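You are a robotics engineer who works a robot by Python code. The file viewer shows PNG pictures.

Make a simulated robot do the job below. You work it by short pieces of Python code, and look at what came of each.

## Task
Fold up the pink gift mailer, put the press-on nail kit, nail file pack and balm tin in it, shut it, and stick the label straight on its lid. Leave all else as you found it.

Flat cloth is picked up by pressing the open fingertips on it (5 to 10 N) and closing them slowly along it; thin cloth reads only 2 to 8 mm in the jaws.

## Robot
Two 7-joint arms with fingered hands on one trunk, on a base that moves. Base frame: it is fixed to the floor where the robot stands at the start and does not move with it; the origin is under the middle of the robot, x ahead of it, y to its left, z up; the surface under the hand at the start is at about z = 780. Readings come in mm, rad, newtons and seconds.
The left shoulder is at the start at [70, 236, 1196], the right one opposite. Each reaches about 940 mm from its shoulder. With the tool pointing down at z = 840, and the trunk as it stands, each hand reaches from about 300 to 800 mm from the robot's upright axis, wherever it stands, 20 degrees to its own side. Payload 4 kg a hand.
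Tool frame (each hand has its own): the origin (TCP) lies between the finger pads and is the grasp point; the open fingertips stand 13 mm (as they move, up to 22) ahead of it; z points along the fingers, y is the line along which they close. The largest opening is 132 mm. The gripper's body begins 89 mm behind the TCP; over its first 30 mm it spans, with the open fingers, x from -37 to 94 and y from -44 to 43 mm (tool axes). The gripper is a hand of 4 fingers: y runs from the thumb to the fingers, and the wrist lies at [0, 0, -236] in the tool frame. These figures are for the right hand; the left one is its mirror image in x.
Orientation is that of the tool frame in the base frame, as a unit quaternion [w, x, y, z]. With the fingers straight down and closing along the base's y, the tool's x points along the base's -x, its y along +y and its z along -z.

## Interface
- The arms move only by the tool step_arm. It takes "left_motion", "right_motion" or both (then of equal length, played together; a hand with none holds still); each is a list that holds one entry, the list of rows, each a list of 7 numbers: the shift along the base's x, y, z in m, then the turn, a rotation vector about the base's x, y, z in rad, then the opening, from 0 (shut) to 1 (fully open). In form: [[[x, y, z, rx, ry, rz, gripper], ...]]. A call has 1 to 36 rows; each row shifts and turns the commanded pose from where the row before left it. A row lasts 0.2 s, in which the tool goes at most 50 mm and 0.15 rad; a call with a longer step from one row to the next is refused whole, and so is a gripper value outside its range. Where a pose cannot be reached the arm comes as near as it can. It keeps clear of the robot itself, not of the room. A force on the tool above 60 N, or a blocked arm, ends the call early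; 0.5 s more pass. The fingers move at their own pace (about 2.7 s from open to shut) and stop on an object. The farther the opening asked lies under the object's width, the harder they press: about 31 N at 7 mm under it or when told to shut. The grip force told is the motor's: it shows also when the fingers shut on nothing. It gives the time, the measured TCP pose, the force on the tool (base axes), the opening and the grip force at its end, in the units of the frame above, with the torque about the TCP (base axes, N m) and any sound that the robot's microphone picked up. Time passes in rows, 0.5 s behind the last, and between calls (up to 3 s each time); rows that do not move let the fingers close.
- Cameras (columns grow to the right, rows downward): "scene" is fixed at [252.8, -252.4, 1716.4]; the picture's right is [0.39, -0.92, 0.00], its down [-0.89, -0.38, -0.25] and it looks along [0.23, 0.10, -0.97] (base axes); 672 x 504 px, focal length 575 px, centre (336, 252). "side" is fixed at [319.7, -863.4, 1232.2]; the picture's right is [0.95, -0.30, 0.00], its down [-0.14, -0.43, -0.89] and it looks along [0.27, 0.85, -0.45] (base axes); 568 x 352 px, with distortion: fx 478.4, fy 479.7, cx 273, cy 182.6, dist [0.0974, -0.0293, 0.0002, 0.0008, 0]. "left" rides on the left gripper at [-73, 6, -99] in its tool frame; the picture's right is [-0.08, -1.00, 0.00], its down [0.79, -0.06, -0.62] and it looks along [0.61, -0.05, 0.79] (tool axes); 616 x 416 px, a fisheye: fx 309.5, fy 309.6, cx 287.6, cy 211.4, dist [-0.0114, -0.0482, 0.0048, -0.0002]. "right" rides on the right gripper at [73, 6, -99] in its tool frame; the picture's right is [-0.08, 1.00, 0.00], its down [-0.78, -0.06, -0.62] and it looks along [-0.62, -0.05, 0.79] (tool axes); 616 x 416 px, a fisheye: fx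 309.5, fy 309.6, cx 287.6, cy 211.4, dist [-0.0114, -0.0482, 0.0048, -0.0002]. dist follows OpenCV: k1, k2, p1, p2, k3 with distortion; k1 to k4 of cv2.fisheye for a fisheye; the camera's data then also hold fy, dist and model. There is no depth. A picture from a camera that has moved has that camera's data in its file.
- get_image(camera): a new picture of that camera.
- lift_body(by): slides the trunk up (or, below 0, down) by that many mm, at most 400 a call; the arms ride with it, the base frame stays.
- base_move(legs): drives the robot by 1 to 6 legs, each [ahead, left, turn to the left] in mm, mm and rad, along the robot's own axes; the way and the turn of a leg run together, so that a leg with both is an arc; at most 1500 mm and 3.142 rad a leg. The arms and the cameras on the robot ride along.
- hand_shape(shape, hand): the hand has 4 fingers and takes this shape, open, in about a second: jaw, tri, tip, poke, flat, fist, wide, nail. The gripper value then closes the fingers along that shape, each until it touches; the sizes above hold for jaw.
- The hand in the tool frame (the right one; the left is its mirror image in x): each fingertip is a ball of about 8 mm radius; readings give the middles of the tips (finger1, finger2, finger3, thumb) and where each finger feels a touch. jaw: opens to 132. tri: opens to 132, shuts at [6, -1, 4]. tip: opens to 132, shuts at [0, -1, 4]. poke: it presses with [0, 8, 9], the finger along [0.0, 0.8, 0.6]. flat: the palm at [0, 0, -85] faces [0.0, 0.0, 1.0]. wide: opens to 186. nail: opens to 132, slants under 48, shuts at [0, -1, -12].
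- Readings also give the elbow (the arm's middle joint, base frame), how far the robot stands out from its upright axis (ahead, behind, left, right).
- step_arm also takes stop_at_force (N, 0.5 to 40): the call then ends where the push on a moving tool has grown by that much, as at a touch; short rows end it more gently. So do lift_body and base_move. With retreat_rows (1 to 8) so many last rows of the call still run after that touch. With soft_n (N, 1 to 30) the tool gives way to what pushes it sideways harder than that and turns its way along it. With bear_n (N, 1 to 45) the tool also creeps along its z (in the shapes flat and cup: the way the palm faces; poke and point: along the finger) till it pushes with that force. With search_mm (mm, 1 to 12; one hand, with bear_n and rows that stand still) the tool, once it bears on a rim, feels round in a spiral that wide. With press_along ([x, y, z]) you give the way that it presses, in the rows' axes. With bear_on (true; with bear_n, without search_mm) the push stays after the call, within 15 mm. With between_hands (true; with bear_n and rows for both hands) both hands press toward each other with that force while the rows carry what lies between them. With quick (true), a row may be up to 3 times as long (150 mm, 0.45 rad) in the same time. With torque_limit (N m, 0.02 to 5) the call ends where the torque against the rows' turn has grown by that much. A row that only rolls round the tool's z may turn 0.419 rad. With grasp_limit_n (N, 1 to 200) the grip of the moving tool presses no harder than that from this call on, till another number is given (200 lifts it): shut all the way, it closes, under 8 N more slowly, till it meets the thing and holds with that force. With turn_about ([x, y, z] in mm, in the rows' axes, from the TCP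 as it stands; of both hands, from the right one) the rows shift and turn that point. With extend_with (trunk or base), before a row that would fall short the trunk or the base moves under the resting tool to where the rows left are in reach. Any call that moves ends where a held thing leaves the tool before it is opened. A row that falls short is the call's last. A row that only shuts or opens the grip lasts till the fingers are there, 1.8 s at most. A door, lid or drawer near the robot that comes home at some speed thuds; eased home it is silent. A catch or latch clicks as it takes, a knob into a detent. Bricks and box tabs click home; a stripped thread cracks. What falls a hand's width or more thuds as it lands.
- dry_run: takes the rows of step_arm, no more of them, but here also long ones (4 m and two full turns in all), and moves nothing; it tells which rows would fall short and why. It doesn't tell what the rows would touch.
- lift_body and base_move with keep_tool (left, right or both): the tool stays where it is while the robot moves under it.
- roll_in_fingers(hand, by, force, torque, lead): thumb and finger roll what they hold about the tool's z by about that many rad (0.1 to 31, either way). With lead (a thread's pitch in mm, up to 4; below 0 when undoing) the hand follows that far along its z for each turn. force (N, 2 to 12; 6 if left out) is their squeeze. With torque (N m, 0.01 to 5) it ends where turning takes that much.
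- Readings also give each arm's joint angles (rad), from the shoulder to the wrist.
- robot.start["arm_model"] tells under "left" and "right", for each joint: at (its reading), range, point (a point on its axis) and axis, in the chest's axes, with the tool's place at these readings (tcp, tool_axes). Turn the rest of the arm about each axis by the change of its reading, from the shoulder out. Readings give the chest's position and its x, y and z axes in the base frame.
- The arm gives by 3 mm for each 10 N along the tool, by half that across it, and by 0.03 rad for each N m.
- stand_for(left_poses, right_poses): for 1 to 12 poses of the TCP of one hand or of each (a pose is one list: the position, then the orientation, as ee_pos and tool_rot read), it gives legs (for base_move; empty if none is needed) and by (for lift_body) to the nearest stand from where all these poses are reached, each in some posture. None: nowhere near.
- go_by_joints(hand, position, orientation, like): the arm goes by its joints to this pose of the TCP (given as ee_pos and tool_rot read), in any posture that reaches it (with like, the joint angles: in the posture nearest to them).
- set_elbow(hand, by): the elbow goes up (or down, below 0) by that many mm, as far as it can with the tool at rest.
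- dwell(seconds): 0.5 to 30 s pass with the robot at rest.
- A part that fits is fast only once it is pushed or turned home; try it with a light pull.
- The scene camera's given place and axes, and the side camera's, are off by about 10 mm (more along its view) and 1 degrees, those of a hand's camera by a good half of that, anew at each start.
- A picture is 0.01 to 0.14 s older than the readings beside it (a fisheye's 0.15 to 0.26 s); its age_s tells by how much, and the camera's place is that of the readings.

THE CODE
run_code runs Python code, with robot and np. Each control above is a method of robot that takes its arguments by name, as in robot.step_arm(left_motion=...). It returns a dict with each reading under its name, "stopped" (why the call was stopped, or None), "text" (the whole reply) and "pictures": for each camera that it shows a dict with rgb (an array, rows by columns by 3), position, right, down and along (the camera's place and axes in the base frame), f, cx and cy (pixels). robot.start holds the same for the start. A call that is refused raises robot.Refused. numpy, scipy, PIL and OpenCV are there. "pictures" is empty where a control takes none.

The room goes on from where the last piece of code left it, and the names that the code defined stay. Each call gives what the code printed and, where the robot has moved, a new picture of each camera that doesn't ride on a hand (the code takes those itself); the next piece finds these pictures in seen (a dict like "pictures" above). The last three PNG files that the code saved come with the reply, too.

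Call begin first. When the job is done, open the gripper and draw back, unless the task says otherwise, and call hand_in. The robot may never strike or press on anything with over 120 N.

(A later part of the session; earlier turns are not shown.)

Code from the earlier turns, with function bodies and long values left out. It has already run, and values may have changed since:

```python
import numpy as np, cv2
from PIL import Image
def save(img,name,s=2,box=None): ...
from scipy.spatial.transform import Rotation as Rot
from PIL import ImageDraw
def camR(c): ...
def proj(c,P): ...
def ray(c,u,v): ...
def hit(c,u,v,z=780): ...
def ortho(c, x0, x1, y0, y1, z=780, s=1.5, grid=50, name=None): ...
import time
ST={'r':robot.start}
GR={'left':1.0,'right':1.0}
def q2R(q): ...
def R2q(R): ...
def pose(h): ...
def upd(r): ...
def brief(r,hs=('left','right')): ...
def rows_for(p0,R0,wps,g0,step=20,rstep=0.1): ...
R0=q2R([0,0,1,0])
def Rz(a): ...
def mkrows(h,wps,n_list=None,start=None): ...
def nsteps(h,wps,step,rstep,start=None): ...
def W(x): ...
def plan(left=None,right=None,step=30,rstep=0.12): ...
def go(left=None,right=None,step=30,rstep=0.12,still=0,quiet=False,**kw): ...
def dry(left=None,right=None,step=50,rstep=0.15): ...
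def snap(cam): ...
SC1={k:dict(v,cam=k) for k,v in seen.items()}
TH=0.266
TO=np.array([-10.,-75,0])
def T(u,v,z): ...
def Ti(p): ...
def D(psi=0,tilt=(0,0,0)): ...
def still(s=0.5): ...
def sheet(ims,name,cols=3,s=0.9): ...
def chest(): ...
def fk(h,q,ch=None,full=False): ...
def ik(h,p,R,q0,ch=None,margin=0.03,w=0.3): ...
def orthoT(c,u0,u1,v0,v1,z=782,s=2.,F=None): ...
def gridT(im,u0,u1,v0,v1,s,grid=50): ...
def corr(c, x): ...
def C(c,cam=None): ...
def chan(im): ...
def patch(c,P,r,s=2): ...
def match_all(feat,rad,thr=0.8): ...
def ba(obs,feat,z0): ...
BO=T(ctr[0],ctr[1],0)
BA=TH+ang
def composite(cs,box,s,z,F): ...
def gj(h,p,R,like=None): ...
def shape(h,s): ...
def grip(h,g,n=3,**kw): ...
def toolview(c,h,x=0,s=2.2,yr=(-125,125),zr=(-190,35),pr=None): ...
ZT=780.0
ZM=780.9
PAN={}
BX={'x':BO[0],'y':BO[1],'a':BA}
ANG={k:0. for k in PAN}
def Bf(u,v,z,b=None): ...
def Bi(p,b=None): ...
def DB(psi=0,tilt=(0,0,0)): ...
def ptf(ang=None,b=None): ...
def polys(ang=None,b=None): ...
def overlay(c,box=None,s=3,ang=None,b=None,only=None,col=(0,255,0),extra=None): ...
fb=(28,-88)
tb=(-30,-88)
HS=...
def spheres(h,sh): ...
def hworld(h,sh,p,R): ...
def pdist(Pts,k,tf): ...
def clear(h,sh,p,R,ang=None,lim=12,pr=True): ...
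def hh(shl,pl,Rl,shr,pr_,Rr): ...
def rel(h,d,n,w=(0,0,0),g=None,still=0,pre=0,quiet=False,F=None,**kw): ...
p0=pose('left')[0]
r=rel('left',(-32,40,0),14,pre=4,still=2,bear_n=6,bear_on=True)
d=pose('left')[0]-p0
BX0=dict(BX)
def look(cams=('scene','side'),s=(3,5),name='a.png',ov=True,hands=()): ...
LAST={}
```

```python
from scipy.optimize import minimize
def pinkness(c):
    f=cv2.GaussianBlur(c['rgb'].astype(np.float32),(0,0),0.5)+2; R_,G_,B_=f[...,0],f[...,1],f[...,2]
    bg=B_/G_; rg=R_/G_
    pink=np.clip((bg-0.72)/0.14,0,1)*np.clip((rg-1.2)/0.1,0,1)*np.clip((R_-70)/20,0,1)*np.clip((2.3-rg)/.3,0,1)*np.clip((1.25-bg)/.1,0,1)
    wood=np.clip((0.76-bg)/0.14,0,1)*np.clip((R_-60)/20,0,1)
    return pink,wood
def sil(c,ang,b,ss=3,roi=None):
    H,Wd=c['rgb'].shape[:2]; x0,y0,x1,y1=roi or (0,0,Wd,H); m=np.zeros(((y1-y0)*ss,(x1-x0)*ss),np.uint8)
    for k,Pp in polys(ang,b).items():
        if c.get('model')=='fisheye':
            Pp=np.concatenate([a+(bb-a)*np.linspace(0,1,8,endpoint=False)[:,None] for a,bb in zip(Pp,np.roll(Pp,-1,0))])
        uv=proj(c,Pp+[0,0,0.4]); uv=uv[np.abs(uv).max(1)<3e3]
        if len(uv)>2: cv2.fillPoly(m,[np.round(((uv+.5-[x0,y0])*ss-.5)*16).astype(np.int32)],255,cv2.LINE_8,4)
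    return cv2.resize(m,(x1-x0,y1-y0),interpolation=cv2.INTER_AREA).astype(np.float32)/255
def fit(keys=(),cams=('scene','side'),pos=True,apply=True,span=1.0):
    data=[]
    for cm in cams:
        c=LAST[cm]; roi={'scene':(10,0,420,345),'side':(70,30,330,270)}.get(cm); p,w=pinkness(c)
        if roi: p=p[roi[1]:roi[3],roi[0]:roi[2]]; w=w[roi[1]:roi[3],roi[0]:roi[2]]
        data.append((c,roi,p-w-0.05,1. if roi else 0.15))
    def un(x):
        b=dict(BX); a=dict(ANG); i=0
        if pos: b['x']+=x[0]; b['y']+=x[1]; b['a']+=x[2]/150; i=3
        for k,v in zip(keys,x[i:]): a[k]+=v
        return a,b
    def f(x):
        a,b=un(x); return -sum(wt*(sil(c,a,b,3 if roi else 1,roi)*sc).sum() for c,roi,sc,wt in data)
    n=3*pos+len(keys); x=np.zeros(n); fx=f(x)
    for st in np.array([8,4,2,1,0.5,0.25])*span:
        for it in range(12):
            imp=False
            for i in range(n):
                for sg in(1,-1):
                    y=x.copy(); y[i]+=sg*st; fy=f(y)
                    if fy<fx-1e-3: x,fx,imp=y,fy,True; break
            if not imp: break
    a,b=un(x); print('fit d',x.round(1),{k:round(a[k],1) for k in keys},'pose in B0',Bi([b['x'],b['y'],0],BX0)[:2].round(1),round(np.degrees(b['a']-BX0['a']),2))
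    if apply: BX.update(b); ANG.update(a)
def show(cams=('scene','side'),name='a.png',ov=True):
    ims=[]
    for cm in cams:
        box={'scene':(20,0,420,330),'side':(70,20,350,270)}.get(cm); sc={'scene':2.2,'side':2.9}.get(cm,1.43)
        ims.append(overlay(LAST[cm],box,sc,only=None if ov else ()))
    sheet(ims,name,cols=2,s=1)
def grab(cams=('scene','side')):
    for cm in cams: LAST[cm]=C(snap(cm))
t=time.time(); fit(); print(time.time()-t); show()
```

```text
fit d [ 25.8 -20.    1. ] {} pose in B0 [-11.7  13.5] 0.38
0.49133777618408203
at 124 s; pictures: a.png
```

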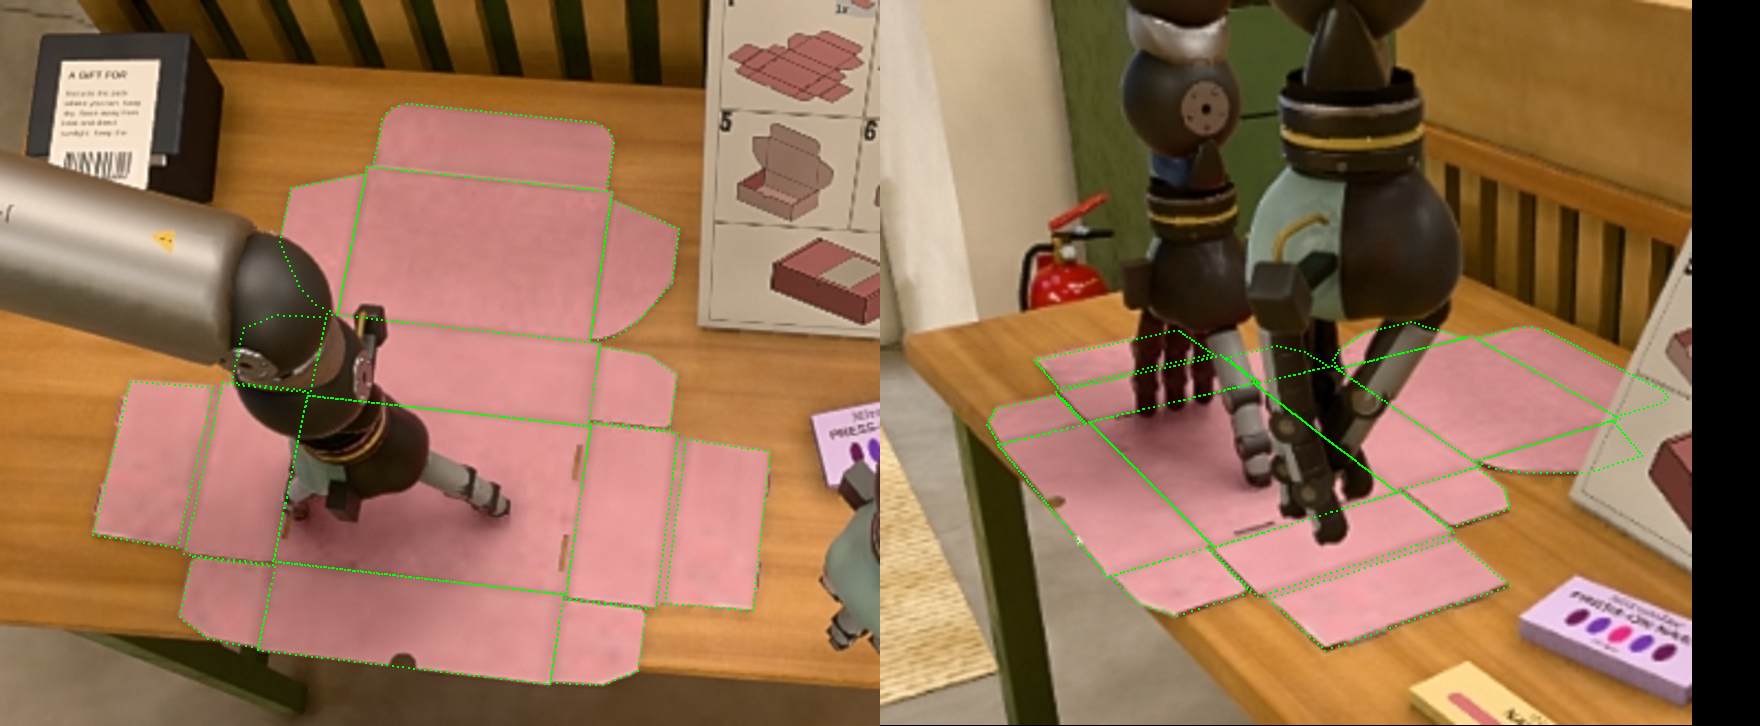

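```python
rel('left',(0,0,10),2,quiet=True)
go(left=[(Bf(25,-15,806),DB(0))],quiet=True)
r=go(left=(Bf(25,-15,788),DB(0)),step=2,stop_at_force=3)
r=rel('left',(0,0,0),5,bear_n=9)
p0=pose('left')[0]
r=rel('left',(-20,25,0),16,still=2)
print(Rz(-BX['a']).apply(pose('left')[0]-p0))
grab(); fit(); show()
```

```text
t=128.2 stop=stopped in row 8 (left hand): the force on the tool changed by as much as was asked; the commanded pose now lies on the row's line, as far along as the tool got
 left p=[453.8, 40.6, 796.0] F=[0.1, -0.5, 0.8] T=[0.03, 0.05, -0.01] w=131.4 g=0.0
  | left_touch: [-, -, -, [0.3, -75.2, 12.0]]
  | stopped in row 8 (left hand): the force on the tool changed by as much as was asked; the commanded pose now lies on the row's line, as far along as the tool got
t=129.7 stop=None
 left p=[452.9, 40.6, 794.5] F=[-0.6, 0.5, 7.2] T=[0.1, 0.05, 0.0] w=131.5 g=0.0
  | left_mean force: [-0.78, 0.12, 7.08]
  | left_touch: [[-23.0, 74.6, 12.1], [-0.3, 75.0, 11.6], [22.6, 75.0, 11.8], [-0.1, -76.4, 10.5]]
  | right_mean force: [0.15, -0.15, 0.04]
   B: [ 24.8 -14.4 794.5]
t=133.8 stop=None
 left p=[430.7, 58.8, 794.6] F=[2.0, -2.2, 7.5] T=[0.16, 0.02, -0.07] w=130.6 g=0.1
  | left_mean force: [2.57, -2.17, 7.88]
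  | left_touch: [[-22.6, 73.1, 11.3], [-0.7, 75.1, 11.6], [23.0, 73.7, 11.8], [-0.3, -74.5, 11.4]]
  | right_mean force: [-0.14, -0.11, 0.02]
   B: [  8.5   9.2 794.6]
[-16.30381908  23.62764236   0.1       ]
fit d [-8.5  6.8 -0.2] {} pose in B0 [-18.1  22.3] 0.29
at 134 s; pictures: scene, side, a.png
```

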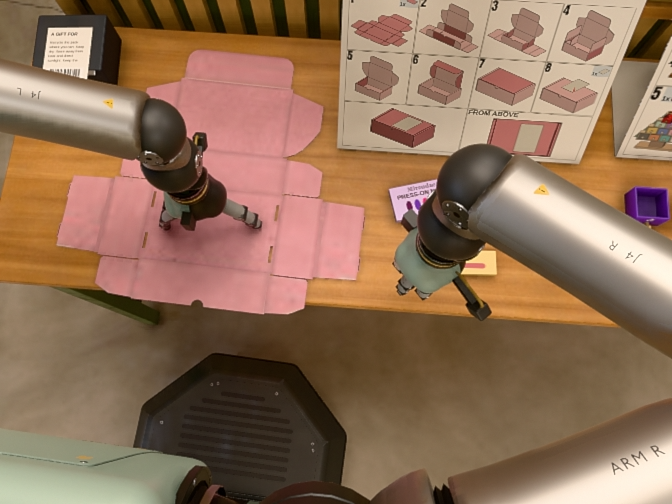

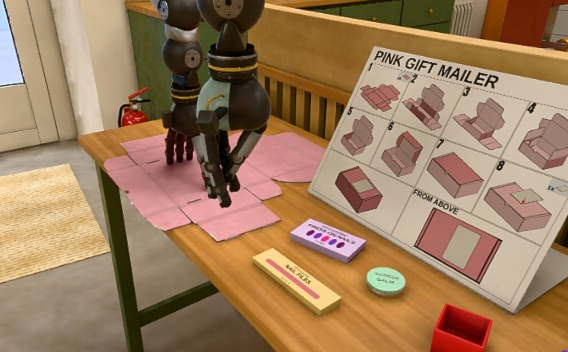

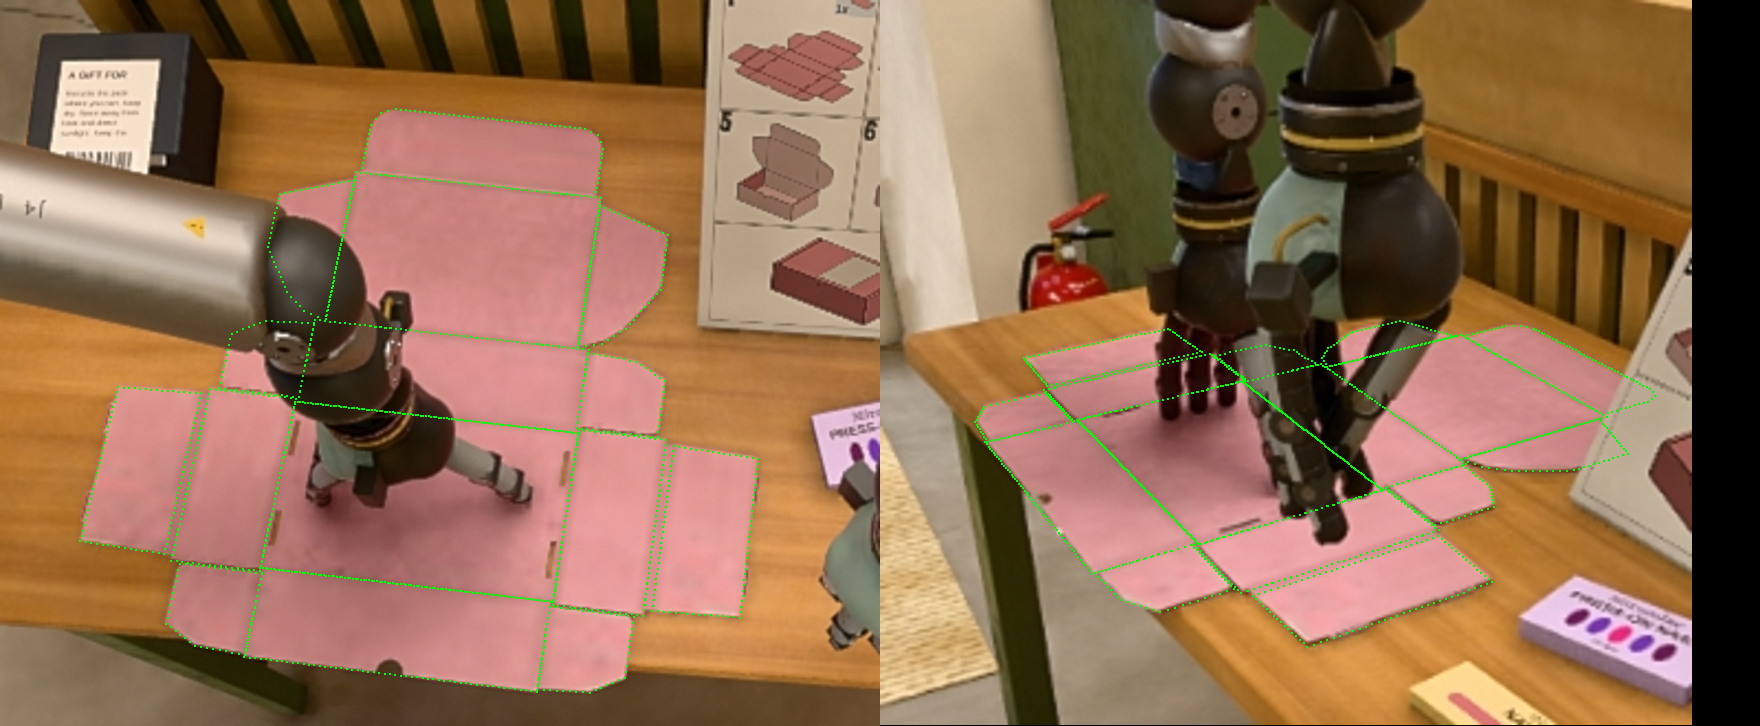

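```python
def hold(h,u,v,R,z0=806,f=8,zt=788):
    go(**{h:[(Bf(u,v,z0),R)]},quiet=True)
    r=upd(robot.step_arm(**{h+'_motion':[[[0,0,-0.002,0,0,0,GR[h]]]*int((z0-zt)/2)]},stop_at_force=3))
    return rel(h,(0,0,0),6,bear_n=f,bear_on=True)
rel('left',(0,0,10),2,quiet=True)
hold('left',28,10,DB(0))
def RT(z,y):
    z=np.array(z,float); z/=np.linalg.norm(z); y=np.array(y,float); y-=z*(y@z); y/=np.linalg.norm(y)
    return Rz(BX['a'])*Rot.from_matrix(np.stack([np.cross(y,z),y,z],1))
def at(pt,R,off): return np.asarray(pt)-R.apply(off)
def ikinfo(h,p,R,q0=None):
    q,e=ik(h,p,R,np.array(ST['r'][h+'_joint angles']) if q0 is None else q0); pts=fk(h,q,full=True)[2]
    print(q.round(2),round(e,1),'elbow',Ti(pts[3]).round(),'wrist',Ti(pts[4]).round()); return q
for pitch in (25,35,45):
  for yaw in (0,25):
    a=np.radians(pitch); b=np.radians(yaw)
    R=RT((np.cos(a)*np.cos(b),np.cos(a)*np.sin(b),-np.sin(a)),(0,0,1))
    print(pitch,yaw,end=' '); ikinfo('right',at(Bf(-128,-35,762),R,(0,33,16)),R)
    R=RT((np.cos(a)*np.cos(b),np.cos(a)*np.sin(b),-np.sin(a)),(0,0,-1))
    print('  flip',end=' '); ikinfo('right',at(Bf(-128,-35,762),R,(0,9,14)),R)
```

```text
t=139.1 stop=None
 left p=[441.2, 71.2, 795.7] F=[-0.7, -0.1, 8.5] T=[0.24, 0.15, 0.01] w=131.6 g=0.1
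  | left_mean force: [-0.36, -0.42, 6.41]
  | left_still pressing with: 8
  | left_touch: [[-22.5, 73.4, 11.6], [1.1, 73.9, 10.9], [23.6, 73.7, 12.1], [0.1, -75.8, 12.1]]
  | right_mean force: [0.1, 0.21, -0.07]
   B: [ 28.3   9.4 795.7]
25 0 [-0.18  0.24 -1.52  1.48  1.43 -0.23  0.34] 0.0 elbow [   8. -288.  977.] wrist [ -1. -34. 856.]
  flip [ 0.91 -0.03 -2.54  1.79 -0.27 -1.98 -0.36] 8.4 elbow [ 328. -210. 1084.] wrist [160. -51. 924.]
25 25 [ 0.11  0.57 -1.84  1.68  1.2  -0.26  0.46] 0.0 elbow [  94. -399. 1008.] wrist [  35. -170.  855.]
  flip [ 0.94  0.   -2.54  1.83 -1.27 -1.98  0.37] 13.2 elbow [ 334. -222. 1090.] wrist [165. -63. 930.]
35 0 [-0.19  0.28 -1.49  1.67  1.4  -0.42  0.2 ] 0.0 elbow [   8. -303.  979.] wrist [ 16. -34. 895.]
  flip [ 0.83  0.15 -2.24  1.89 -0.66 -1.9  -0.27] 0.0 elbow [ 313. -267. 1069.] wrist [180. -45. 957.]
35 25 [ 0.14  0.62 -1.83  1.85  1.13 -0.49  0.39] 0.0 elbow [ 104. -414. 1018.] wrist [  52. -167.  892.]
  flip [ 0.97  0.04 -2.47  1.91 -1.44 -1.84  0.45] 0.0 elbow [ 343. -231. 1100.] wrist [174. -57. 957.]
45 0 [-0.14  0.29 -1.49  1.8   1.44 -0.66  0.08] 0.0 elbow [  24. -308.  978.] wrist [ 39. -31. 927.]
  flip [ 0.7   0.29 -1.92  1.95 -1.   -1.79 -0.25] 0.0 elbow [ 281. -310. 1049.] wrist [212. -44. 986.]
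45 25 [ 0.03  0.65 -1.6   1.99  0.95 -0.68  0.28] 0.0 elbow [  77. -423. 1021.] wrist [  73. -157.  927.]
  flip [ 1.14 -0.12 -2.54  2.   -1.44 -1.52  0.6 ] 1.5 elbow [ 370. -180. 1150.] wrist [183. -39. 994.]
at 139 s; pictures: scene, side
```

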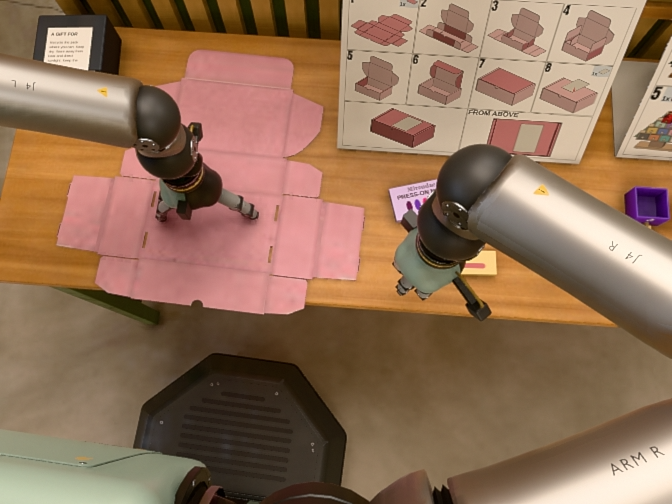

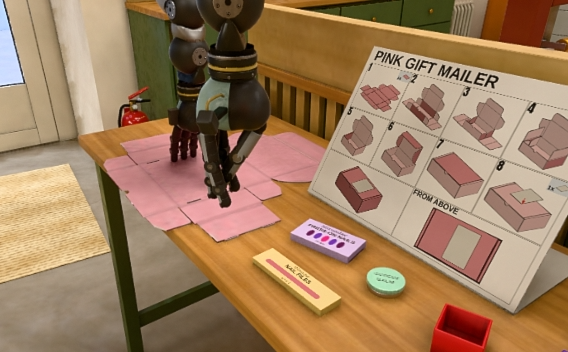

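```python
shape('right','wide')
q=np.array(ST['r']['right_joint angles'])
for tl in (10,15,20):
    R=DB(-np.pi/2,(0,-np.radians(tl),0))
    for pt in [(-128,-25,762),(-85,-25,835),(-35,-25,830)]:
        print(tl,pt,end=' '); ikinfo('right',at(Bf(*pt),R,(0,102,-12)),R,np.array([1.3,0.4,-2,2,-1,-0.5,2.5]))
Rp=DB(-np.pi/2,(0,-np.radians(15),0))
dry(right=[(T(330,-250,900),DB(-0.4)),(at(Bf(-170,-25,830),Rp,(0,102,-12)),Rp),(at(Bf(-170,-25,762),Rp,(0,102,-12)),Rp),(at(Bf(-128,-25,762),Rp,(0,102,-12)),Rp),(at(Bf(-35,-25,830),Rp,(0,102,-12)),Rp)])
```

```text
right wide [[22.6, 97.7, -7.7], [-0.4, 102.9, -10.9], [-22.5, 98.0, -8.0], [-0.2, -102.6, -15.8]] 185.7
10 (-128, -25, 762) [-0.04  0.28 -0.96  1.93 -1.3  -1.59  2.28] 0.0 elbow [  73. -309.  975.] wrist [230. -75. 973.]
10 (-85, -25, 835) [ 0.66  0.43 -1.52  2.06 -1.44 -1.05  2.97] 53.6 elbow [ 272. -353. 1058.] wrist [ 293.  -72. 1054.]
10 (-35, -25, 830) [ 0.8   0.37 -1.55  1.95 -1.44 -0.92  2.97] 38.6 elbow [ 310. -336. 1085.] wrist [ 338.  -56. 1068.]
15 (-128, -25, 762) [ 0.22  0.38 -1.34  1.93 -1.11 -1.52  2.46] 0.0 elbow [ 150. -337.  992.] wrist [219. -65. 972.]
15 (-85, -25, 835) [ 0.59  0.41 -1.52  2.05 -1.44 -1.23  2.97] 46.7 elbow [ 254. -348. 1042.] wrist [ 273.  -66. 1040.]
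15 (-35, -25, 830) [ 0.73  0.37 -1.54  1.95 -1.44 -1.08  2.97] 33.4 elbow [ 294. -334. 1067.] wrist [ 320.  -53. 1053.]
20 (-128, -25, 762) [ 0.44  0.39 -1.67  1.92 -0.86 -1.5   2.51] 0.0 elbow [ 209. -339. 1013.] wrist [203. -62. 965.]
20 (-85, -25, 835) [ 0.02  0.33 -1.01  2.09 -1.08 -1.7   2.1 ] 0.0 elbow [  91. -325.  979.] wrist [ 230.  -82. 1015.]
20 (-35, -25, 830) [ 0.06  0.28 -0.91  2.   -1.1  -1.63  2.02] 0.0 elbow [ 109. -311.  978.] wrist [ 273.  -85. 1013.]
right hand would fall short: row 13, 14, 15, 16 (row 13: joint 5, 7 at its end (1 is at the shoulder); short by 24.0 mm and 0.087 rad; another posture of the arm reaches the last pose; with extend_with the robot looks for a place from which the rows are in reach)
right fingertips at the last pose, as now bent (base frame): [[380.0, 43.0, 826.0], [389.0, 22.0, 829.0], [393.0, -1.0, 826.0], [197.0, -33.0, 781.0]]
at 141 s; pictures: scene, side
```

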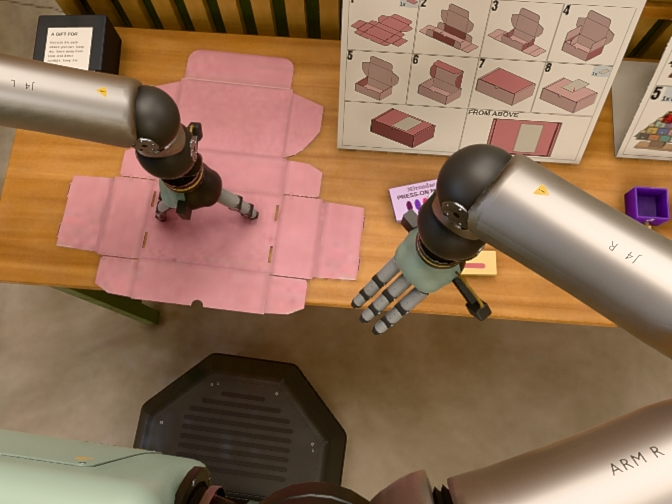

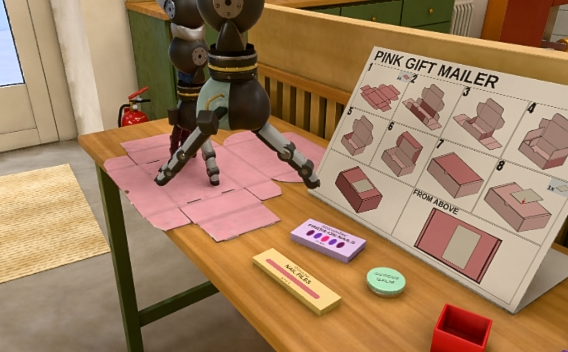

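```python
Rp=DB(np.pi/2,(0,-np.radians(25),0)); TH_W=(0,-102,-15)
for pt in [(-128,-25,762),(-85,-25,835),(-35,-25,830)]:
    print(pt,end=' '); ikinfo('right',at(Bf(*pt),Rp,TH_W),Rp)
def arcF(a,r,off=9.5):
    a=np.radians(a); # wall direction (-cos,sin); outer normal (-sin,-cos)
    return (-68-r*np.cos(a)-off*np.sin(a),-25,ZM+r*np.sin(a)-off*np.cos(a))
for a,r_ in [(0,60),(20,58),(45,55),(70,52),(90,52),(110,52),(130,52)]:
    A=dict(ANG,F=a); p=at(Bf(*arcF(a,r_)),Rp,TH_W); print(a,np.round(arcF(a,r_)),end=' '); clear('right','wide',p,Rp,A); print(hh('jaw1',*pose('left'),'wide',p,Rp), clear('left','jaw1',*pose('left'),A,pr=False).get('F'))
dry(right=[(T(300,-250,900),DB(1.3)),(at(Bf(-160,-25,830),Rp,TH_W),Rp),(at(Bf(-160,-25,762),Rp,TH_W),Rp),(at(Bf(-128,-25,762),Rp,TH_W),Rp),(at(Bf(-35,-25,830),Rp,TH_W),Rp)])
```

```text
(-128, -25, 762) [ 0.6   0.19 -1.88  1.79 -1.38 -1.47  0.1 ] 0.0 elbow [ 257. -275. 1025.] wrist [199.  -7. 959.]
(-85, -25, 835) [ 1.26 -0.28 -2.37  2.01 -1.44 -0.87  0.94] 0.0 elbow [ 374. -121. 1194.] wrist [ 185.   33. 1053.]
(-35, -25, 830) [ 1.14  0.   -2.14  1.92 -1.44 -0.99  0.53] 0.0 elbow [ 378. -213. 1157.] wrist [ 258.   18. 1051.]
0 [-128.  -25.  771.] {'F': (-8.5, 'th.3'), 'tbl': (-105.5, 'f1.3')}
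(147.4, 'th.3', 'th.3') None
20 [-126.  -25.  792.] {'F': (-5.7, 'th.3'), 'tbl': (-85.1, 'f1.3')}
(140.0, 'pod', 'th.2') None
45 [-114.  -25.  813.] {'F': (-0.2, 'th.3'), 'tbl': (-63.9, 'f1.3')}
(117.1, 'pod', 'th.2') None
70 [-95. -25. 827.] {'F': (0.6, 'th.3'), 'tbl': (-50.4, 'f1.3')}
(94.9, 'pod', 'th.2') None
90 [-78. -25. 833.] {'F': (0.6, 'th.3'), 'tbl': (-44.0, 'f1.3')}
(78.9, 'pod', 'th.2') None
110 [-59. -25. 833.] {'F': (0.6, 'th.3'), 'tbl': (-43.9, 'f1.3')}
(67.9, 'pod', 'th.2') None
130 [-42. -25. 827.] {'F': (0.6, 'th.3'), 'tbl': (-50.1, 'f1.3')}
(57.1, 'th.1', 'th.3') None
right hand would fall short: row 8, 9, 10 (row 8: the arm would meet the robot's body; short by 15.0 mm and 0.035 rad; another posture of the arm reaches the last pose; with extend_with the robot looks for a place from which the rows are in reach)
right fingertips at the last pose, as now bent (base frame): [[223.0, -50.0, 740.0], [212.0, -29.0, 741.0], [211.0, -5.0, 740.0], [389.0, 21.0, 832.0]]
at 141 s; pictures: scene, side
```

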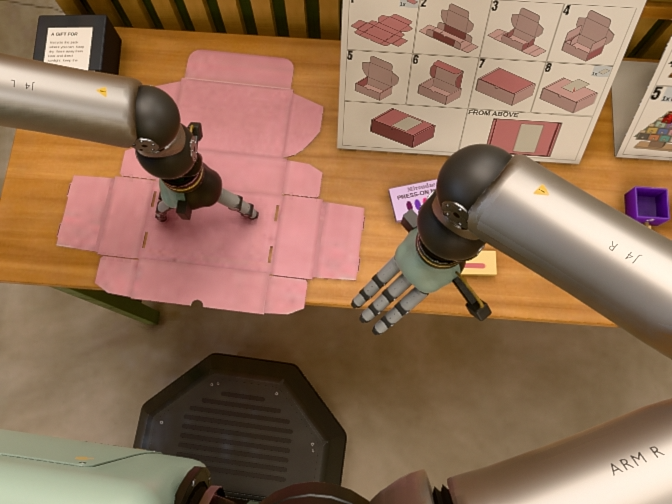

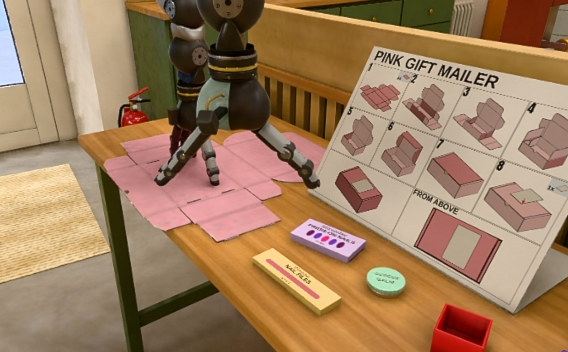

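```python
rel('left',(0,0,40),3,quiet=True)
r=upd(robot.base_move(legs=[[-70,15,0]])); print(r['robot x, y, heading'])
def setT():
    global TO,TH
    x,y,TH=ST['r']['robot x, y, heading']; TO=np.array([x,y,0.])
setT()
go(left=(Bf(28,10,820),DB(0)),quiet=True)
hold('left',28,10,DB(0))
dry(right=[(Bf(-200,-200,900),DB(1.3)),(at(Bf(-160,-25,830),Rp,TH_W),Rp),(at(Bf(-160,-25,755),Rp,TH_W),Rp),(at(Bf(-128,-25,755),Rp,TH_W),Rp),(at(Bf(-110,-25,815),Rp,TH_W),Rp),(at(Bf(-35,-25,830),Rp,TH_W),Rp)])
```

```text
[-82.6, -79.2, 0.264]
t=149.3 stop=None
 left p=[442.2, 71.9, 794.9] F=[-0.5, 1.0, 8.2] T=[0.1, 0.07, 0.0] w=131.7 g=0.1
  | left_mean force: [-0.5, 0.29, 6.36]
  | left_still pressing with: 8
  | left_touch: [[-22.9, 73.9, 12.2], [0.0, 74.3, 11.8], [22.8, 74.4, 11.4], [0.0, -76.3, 11.3]]
  | right_mean force: [-0.03, -0.24, 0.09]
   B: [ 29.4   9.8 794.9]
every row is in reach
right fingertips at the last pose, as now bent (base frame): [[224.0, -49.0, 739.0], [214.0, -28.0, 741.0], [212.0, -5.0, 739.0], [390.0, 22.0, 831.0]]
at 149 s; pictures: scene, side
```

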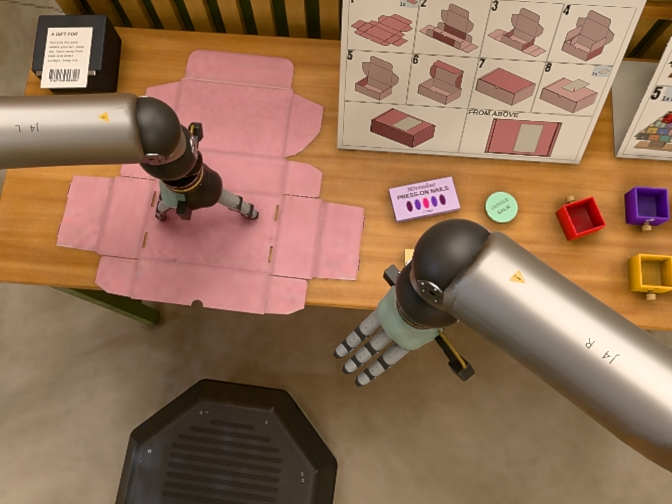

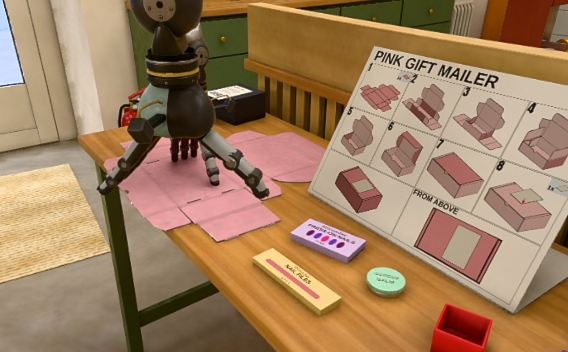

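```python
def tp(pt,R,off): return (at(Bf(*pt),R,off),R)
go(right=[(Bf(-220,-200,900),DB(1.3)),tp((-165,-25,830),Rp,TH_W),tp((-165,-25,752),Rp,TH_W)])
r=go(right=[tp((-131,-25,752),Rp,TH_W)],step=5,stop_at_force=4); print(r['right_fingertips'])
r=go(right=[tp((-130,-25,780),Rp,TH_W),tp((-124,-25,792),Rp,TH_W)],step=4,stop_at_force=6,still=3)
grab(); fit(['F']); 
if not r['stopped']:
    r=go(right=[tp(arcF(35,54),Rp,TH_W),tp(arcF(50,53),Rp,TH_W)],step=4,stop_at_force=6,still=4)
    ANG['F']=50; grab(); fit(['F'])
show()
```

```text
t=153.2 stop=None
 right p=[182.6, -37.6, 694.3] F=[-0.2, 0.2, 0.0] T=[0.01, -0.01, 0.0] w=185.8 g=0.1
  | left_still pressing with: 8
  | left_touch: [[-23.4, 74.3, 11.7], [-0.2, 73.2, 12.5], [23.1, 73.1, 11.9], [0.0, -76.1, 12.3]]
t=155.1 stop=None
 right p=[213.4, -29.3, 695.8] F=[-0.1, 0.1, -0.6] T=[-0.04, 0.0, 0.03] w=185.8 g=0.1
  | left_still pressing with: 8
  | left_touch: [[-23.3, 74.3, 12.5], [0.5, 73.7, 11.8], [23.5, 74.0, 12.0], [0.3, -76.1, 12.7]]
[[22.6, 97.7, -7.7], [-1.4, 100.6, -11.4], [-22.5, 98.0, -8.0], [-0.2, -102.6, -15.8]]
t=158.2 stop=None
 right p=[220.0, -27.6, 734.7] F=[-4.9, -2.3, -3.1] T=[0.09, -0.17, -0.03] w=186.1 g=0.0
  | left_mean force: [2.96, 0.42, 8.82]
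  | left_still pressing with: 8
  | left_touch: [-, [0.5, 74.3, 12.6], [25.1, 76.6, 10.2], [0.5, -76.3, 11.4]]
  | right_mean force: [-4.3, -1.97, -2.35]
  | right_touch: [-, -, -, [0.4, -104.0, -32.2]]
fit d [ 2.   2.   0.8 21.2] {'F': np.float64(21.2)} pose in B0 [-15.6  23.7] 0.57
t=161.3 stop=None
 right p=[238.9, -23.0, 759.0] F=[-4.8, -3.1, -3.2] T=[0.12, -0.05, -0.15] w=186.1 g=0.0
  | left_mean force: [4.29, 1.24, 8.56]
  | left_still pressing with: 8
  | left_touch: [-, [0.0, 74.0, 12.9], [25.1, 76.5, 10.9], [0.8, -75.8, 11.4]]
  | right_mean force: [-4.21, -2.89, -2.18]
  | right_touch: [-, -, -, [-0.4, -111.5, -21.8]]
fit d [ 3.  0.  2. -5.] {'F': np.float64(45.0)} pose in B0 [-12.8  22.8] 1.34
at 161 s; pictures: scene, side, a.png
```

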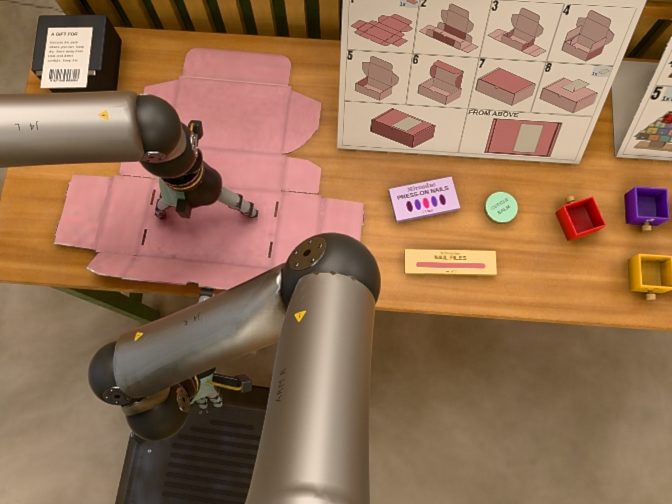

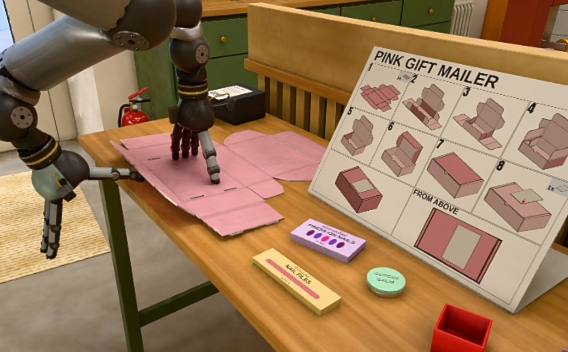

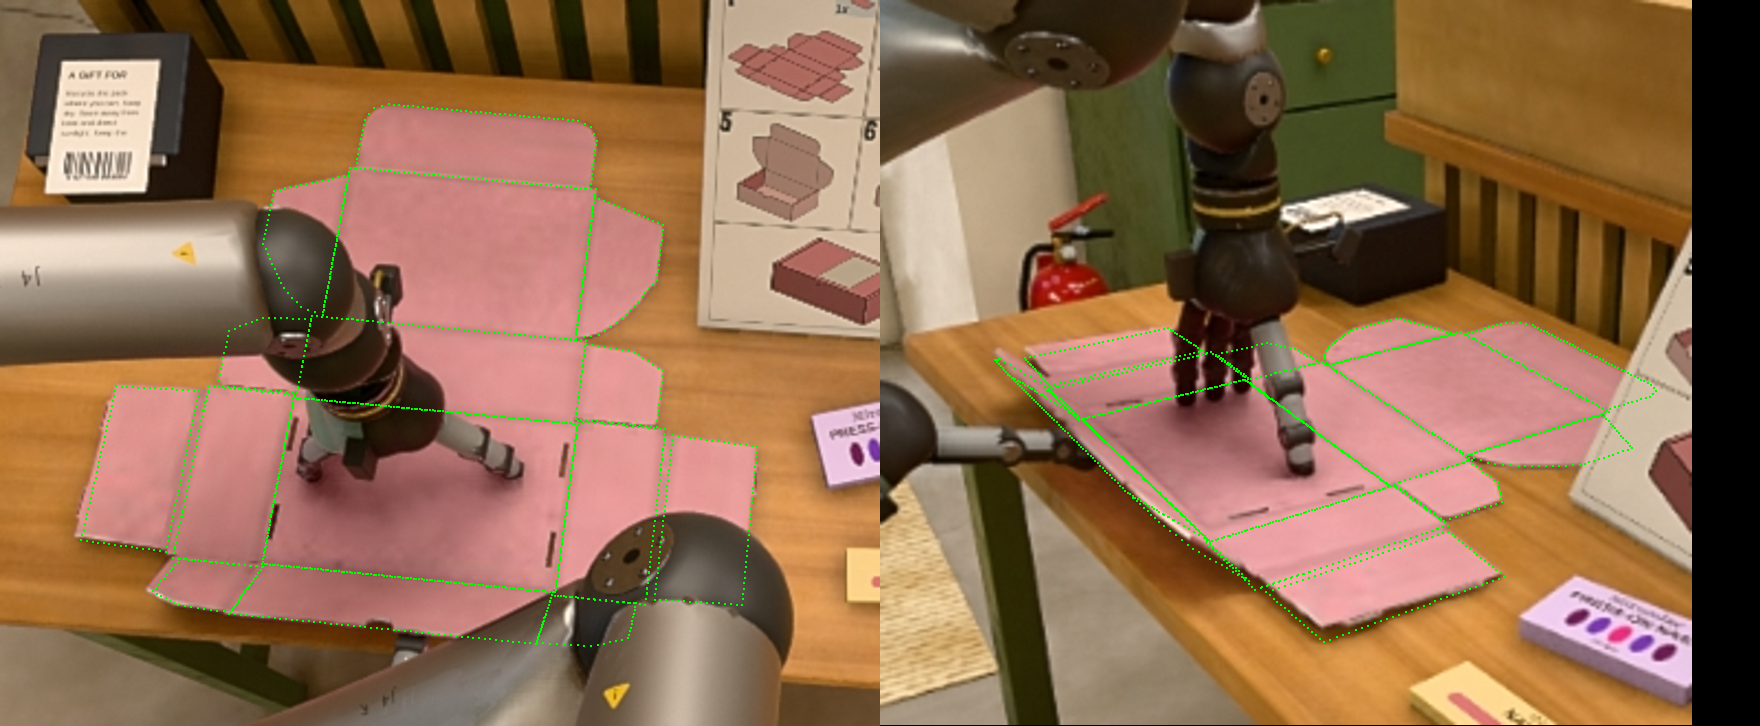

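```python
rel('left',(0,0,0),8,bear_n=20,bear_on=True)
grab(); fit(['F'])
def arc(a0,a1,r_=52,da=10,**kw):
    n=int(np.ceil(abs(a1-a0)/da)); return go(right=[tp(arcF(a,r_),Rp,TH_W) for a in np.linspace(a0,a1,n+1)[1:]],step=4,**kw)
r=arc(50,75,stop_at_force=8,still=4); ANG['F']=72; grab(); fit(['F'])
r=arc(75,95,stop_at_force=8,still=4); ANG['F']=90; grab(); fit(['F'])
r=arc(95,55,still=4); ANG['F']=70; grab(); fit(['F'])
show()
```

```text
t=163.2 stop=None
 left p=[444.2, 73.2, 793.0] F=[-0.1, 0.4, 19.3] T=[0.23, 0.17, -0.03] w=131.0 g=0.1
  | left_mean force: [1.46, 1.23, 16.4]
  | left_still pressing with: 20
  | left_touch: [[-23.4, 74.0, 10.5], [-0.4, 75.2, 11.7], [23.6, 75.1, 10.8], [-0.2, -76.1, 10.1]]
  | right_mean force: [-1.97, -1.33, -4.51]
  | right_touch: [-, -, -, [0.2, -109.2, -18.4]]
   B: [ 26.5   9.5 793. ]
fit d [-0.2 -0.2 -0.5  0.5] {'F': np.float64(45.5)} pose in B0 [-13.1  22.7] 1.15
t=165.6 stop=None
 right p=[257.6, -18.1, 773.2] F=[-3.3, -1.2, -2.6] T=[-0.03, 0.05, 0.07] w=186.1 g=0.0
  | left_mean force: [2.28, 1.11, 19.66]
  | left_still pressing with: 20
  | left_touch: [[-23.2, 73.7, 12.3], [-0.9, 75.3, 11.6], [24.5, 75.2, 11.3], [-0.2, -75.5, 10.8]]
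  | right_mean force: [-3.49, -0.71, -3.07]
  | right_touch: [-, -, -, [-4.0, -107.7, -8.0]]
fit d [ 0.5  0.8  0.  -2. ] {'F': np.float64(70.0)} pose in B0 [-12.4  23.3] 1.15
t=168.1 stop=None
 right p=[276.1, -10.7, 779.1] F=[-2.0, -1.1, -0.1] T=[0.02, -0.13, 0.02] w=186.1 g=0.1
  | left_mean force: [2.03, 1.72, 19.58]
  | left_still pressing with: 20
  | left_touch: [[-23.0, 74.0, 11.5], [0.6, 73.8, 11.1], [24.3, 77.5, 11.0], [-0.5, -75.8, 10.2]]
  | right_mean force: [-3.4, -0.65, -0.67]
  | right_touch: [-, -, -, [-6.0, -110.5, -9.4]]
fit d [0. 0. 0. 8.] {'F': np.float64(98.0)} pose in B0 [-12.4  23.3] 1.15
t=171.5 stop=None
 right p=[246.0, -22.1, 760.2] F=[0.6, -1.3, -0.5] T=[-0.01, 0.01, 0.02] w=186.1 g=0.0
  | left_mean force: [1.36, 1.06, 19.74]
  | left_still pressing with: 20
  | left_touch: [[-23.6, 73.9, 12.6], [-0.2, 73.8, 10.5], [23.9, 75.1, 10.8], [-0.3, -76.3, 11.6]]
  | right_mean force: [0.17, 0.43, -0.33]
fit d [ 0.   0.   0.  -7.5] {'F': np.float64(62.5)} pose in B0 [-12.4  23.3] 1.15
at 172 s; pictures: scene, side, a.png
```

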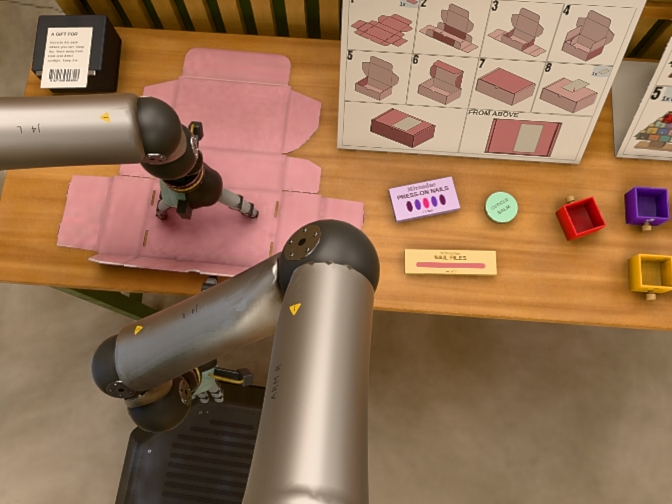

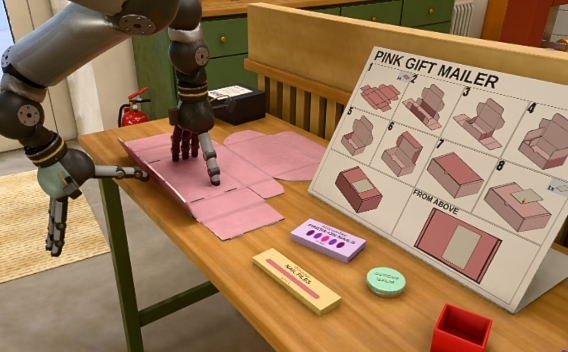

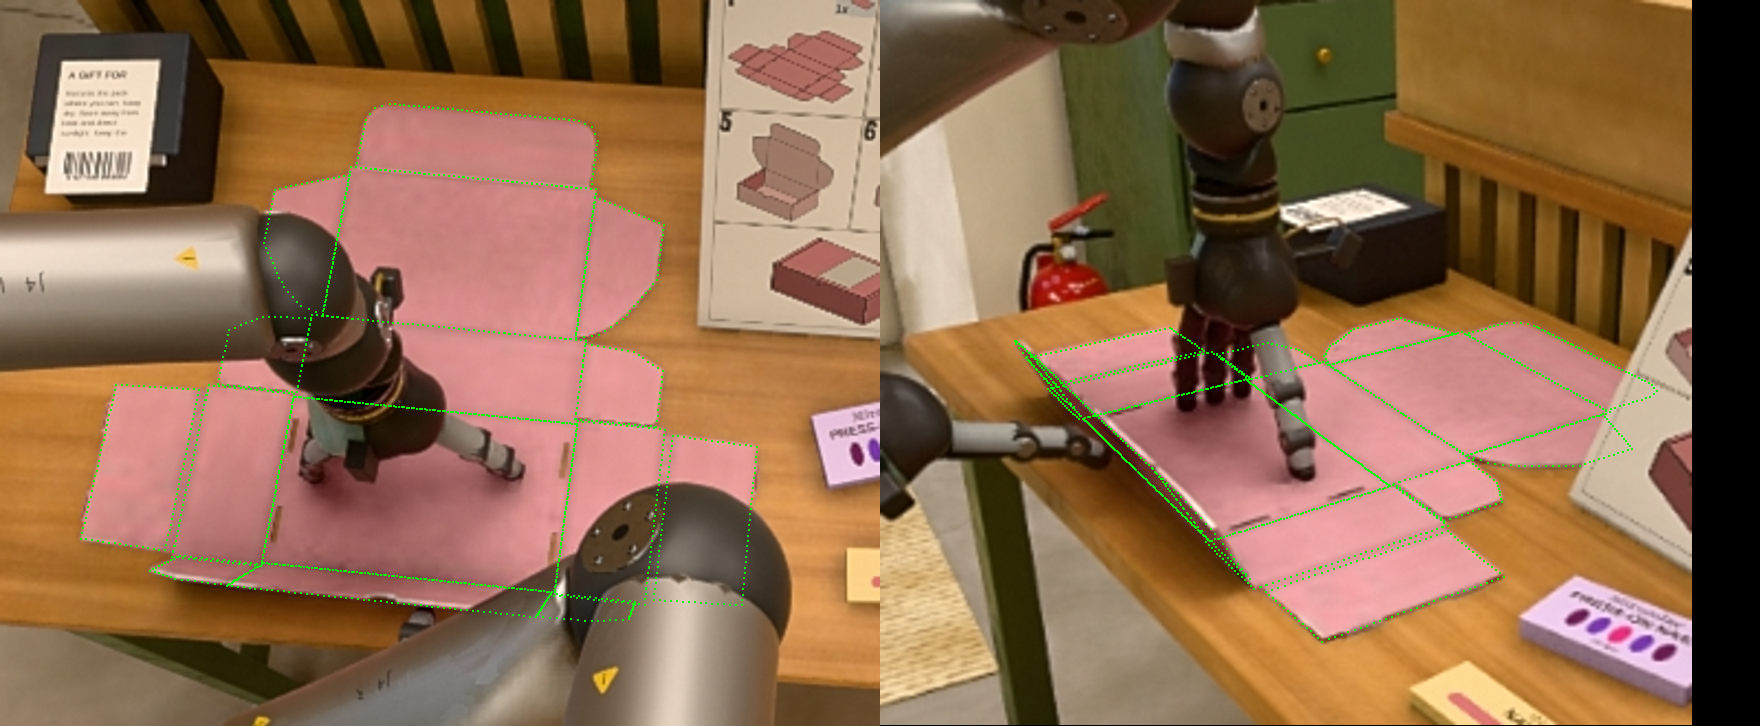

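```python
grab(('scene','side','left','right'))
def multi(cm,key,vals,box,s,only=None,name=None):
    ims=[overlay(LAST[cm],box,s,ang=dict(ANG,**{key:v}),only=only) for v in vals]
    return ims
sheet(multi('side','F',(66,70,74),(100,120,220,240),4.8,('F','FL','FR'))+multi('left','F',(66,70,74),(0,150,616,416),0.93,('F','FL','FR')),'a.png',s=1)
```

```text
at 172 s; pictures: a.png
```

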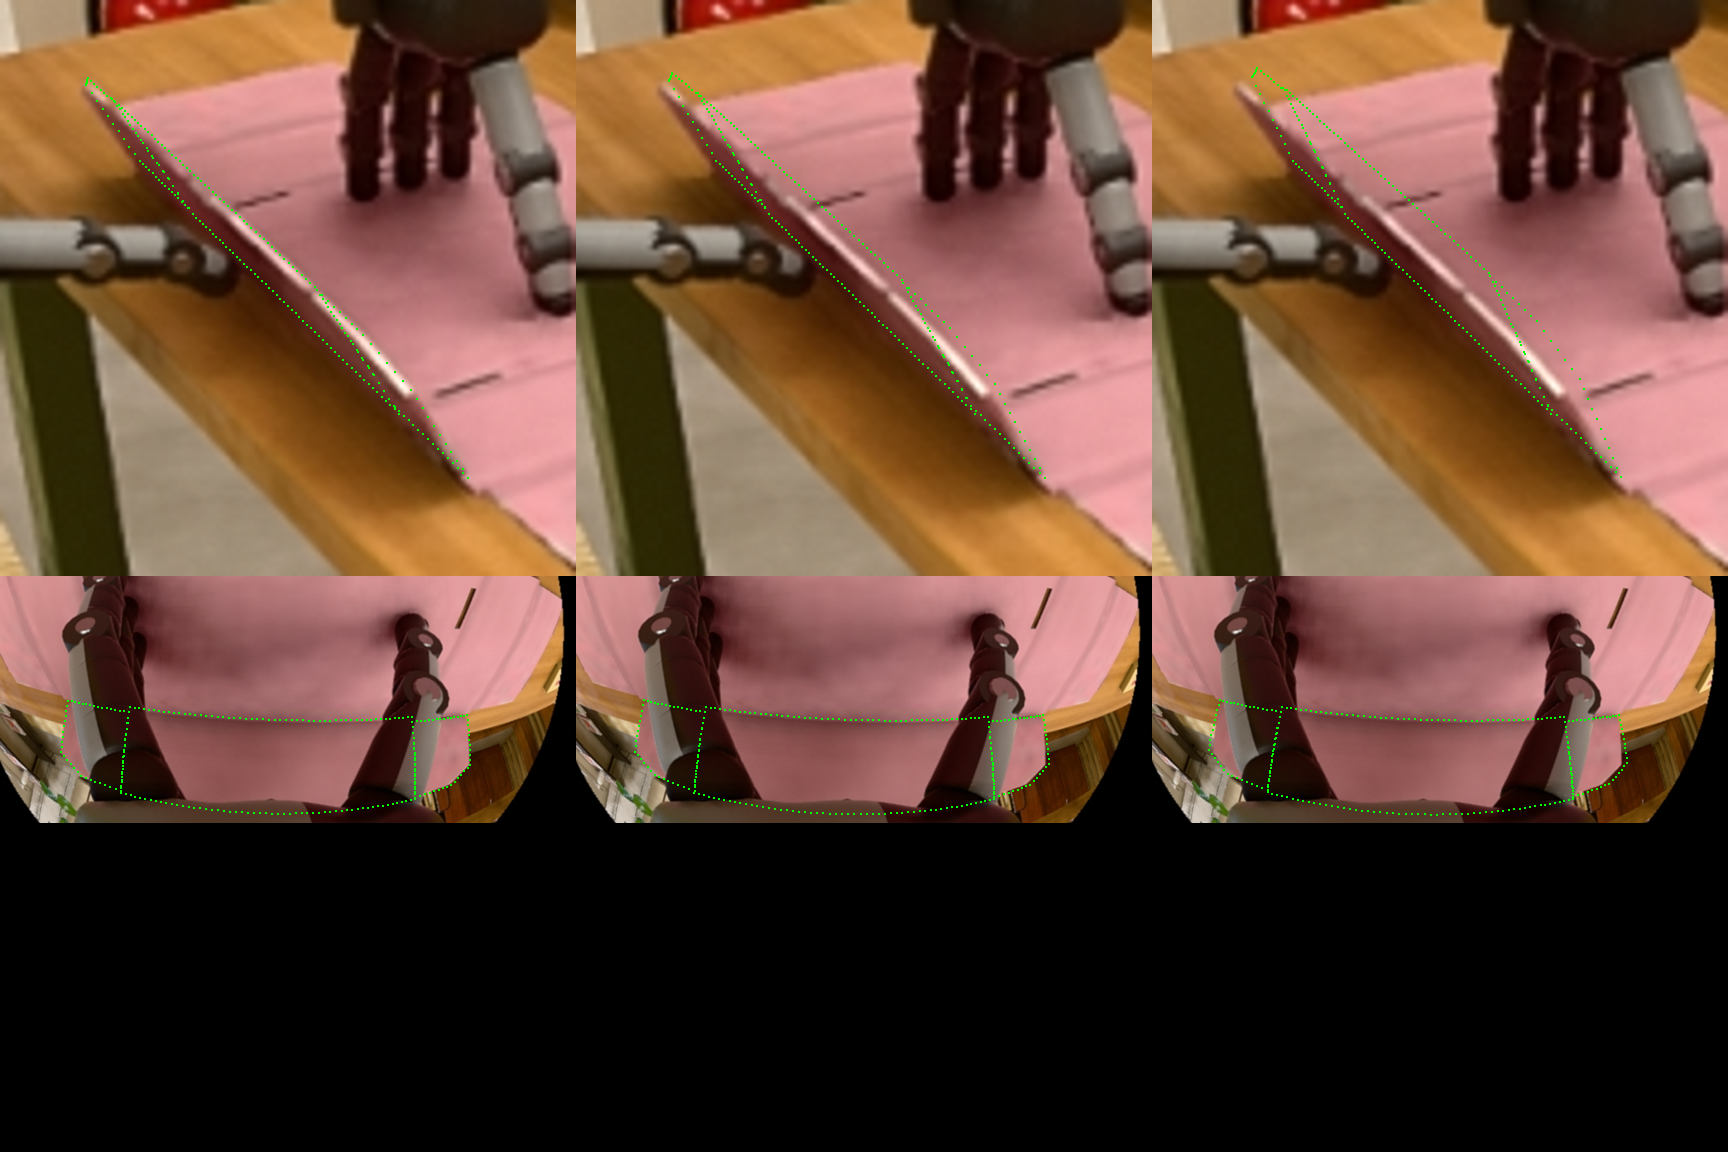

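```python
ANG['F']=65
def mind(h,sh,p,R,ang,skip=('base',)):
    S,n=hworld(h,sh,p,R); tf=ptf(ang); return min(pdist(S,k,tf).min() for k in PAN if k not in skip)
A2=dict(ANG,B=122,lid=5)
res=[]
for sh in ('flat','jaw0','jaw1','jaw.5'):
    S,nm=spheres('right',sh)
    for psi in np.radians([-90,-60,-30,0,30,60,90,120,150,180]):
        for tf_ in (25,32,40):
            for ts in (0,20,35,50):
                R=Rz(BX['a'])*Rot.from_euler('xy',[ts,-tf_],degrees=True)*Rz(psi)*R0
                Wd=R.apply(S[:,:3]); i=(Wd[:,2]-S[:,3]).argmin()
                if not nm[i].endswith('.3'): continue
                for u in (40,30,20,10,0):
                    p=Bf(u,-20,782+S[i,3])-Wd[i]
                    if mind('right',sh,p,R,A2,skip=('base','OR','SR','IR'))>7: res.append((u,sh,round(np.degrees(psi)),tf_,ts,nm[i])); break
res.sort(key=lambda x:-x[0]); print(len(res))
for x in res[:60]: print(x)
```

```text
0
at 172 s; pictures: none, as the robot has not moved
```

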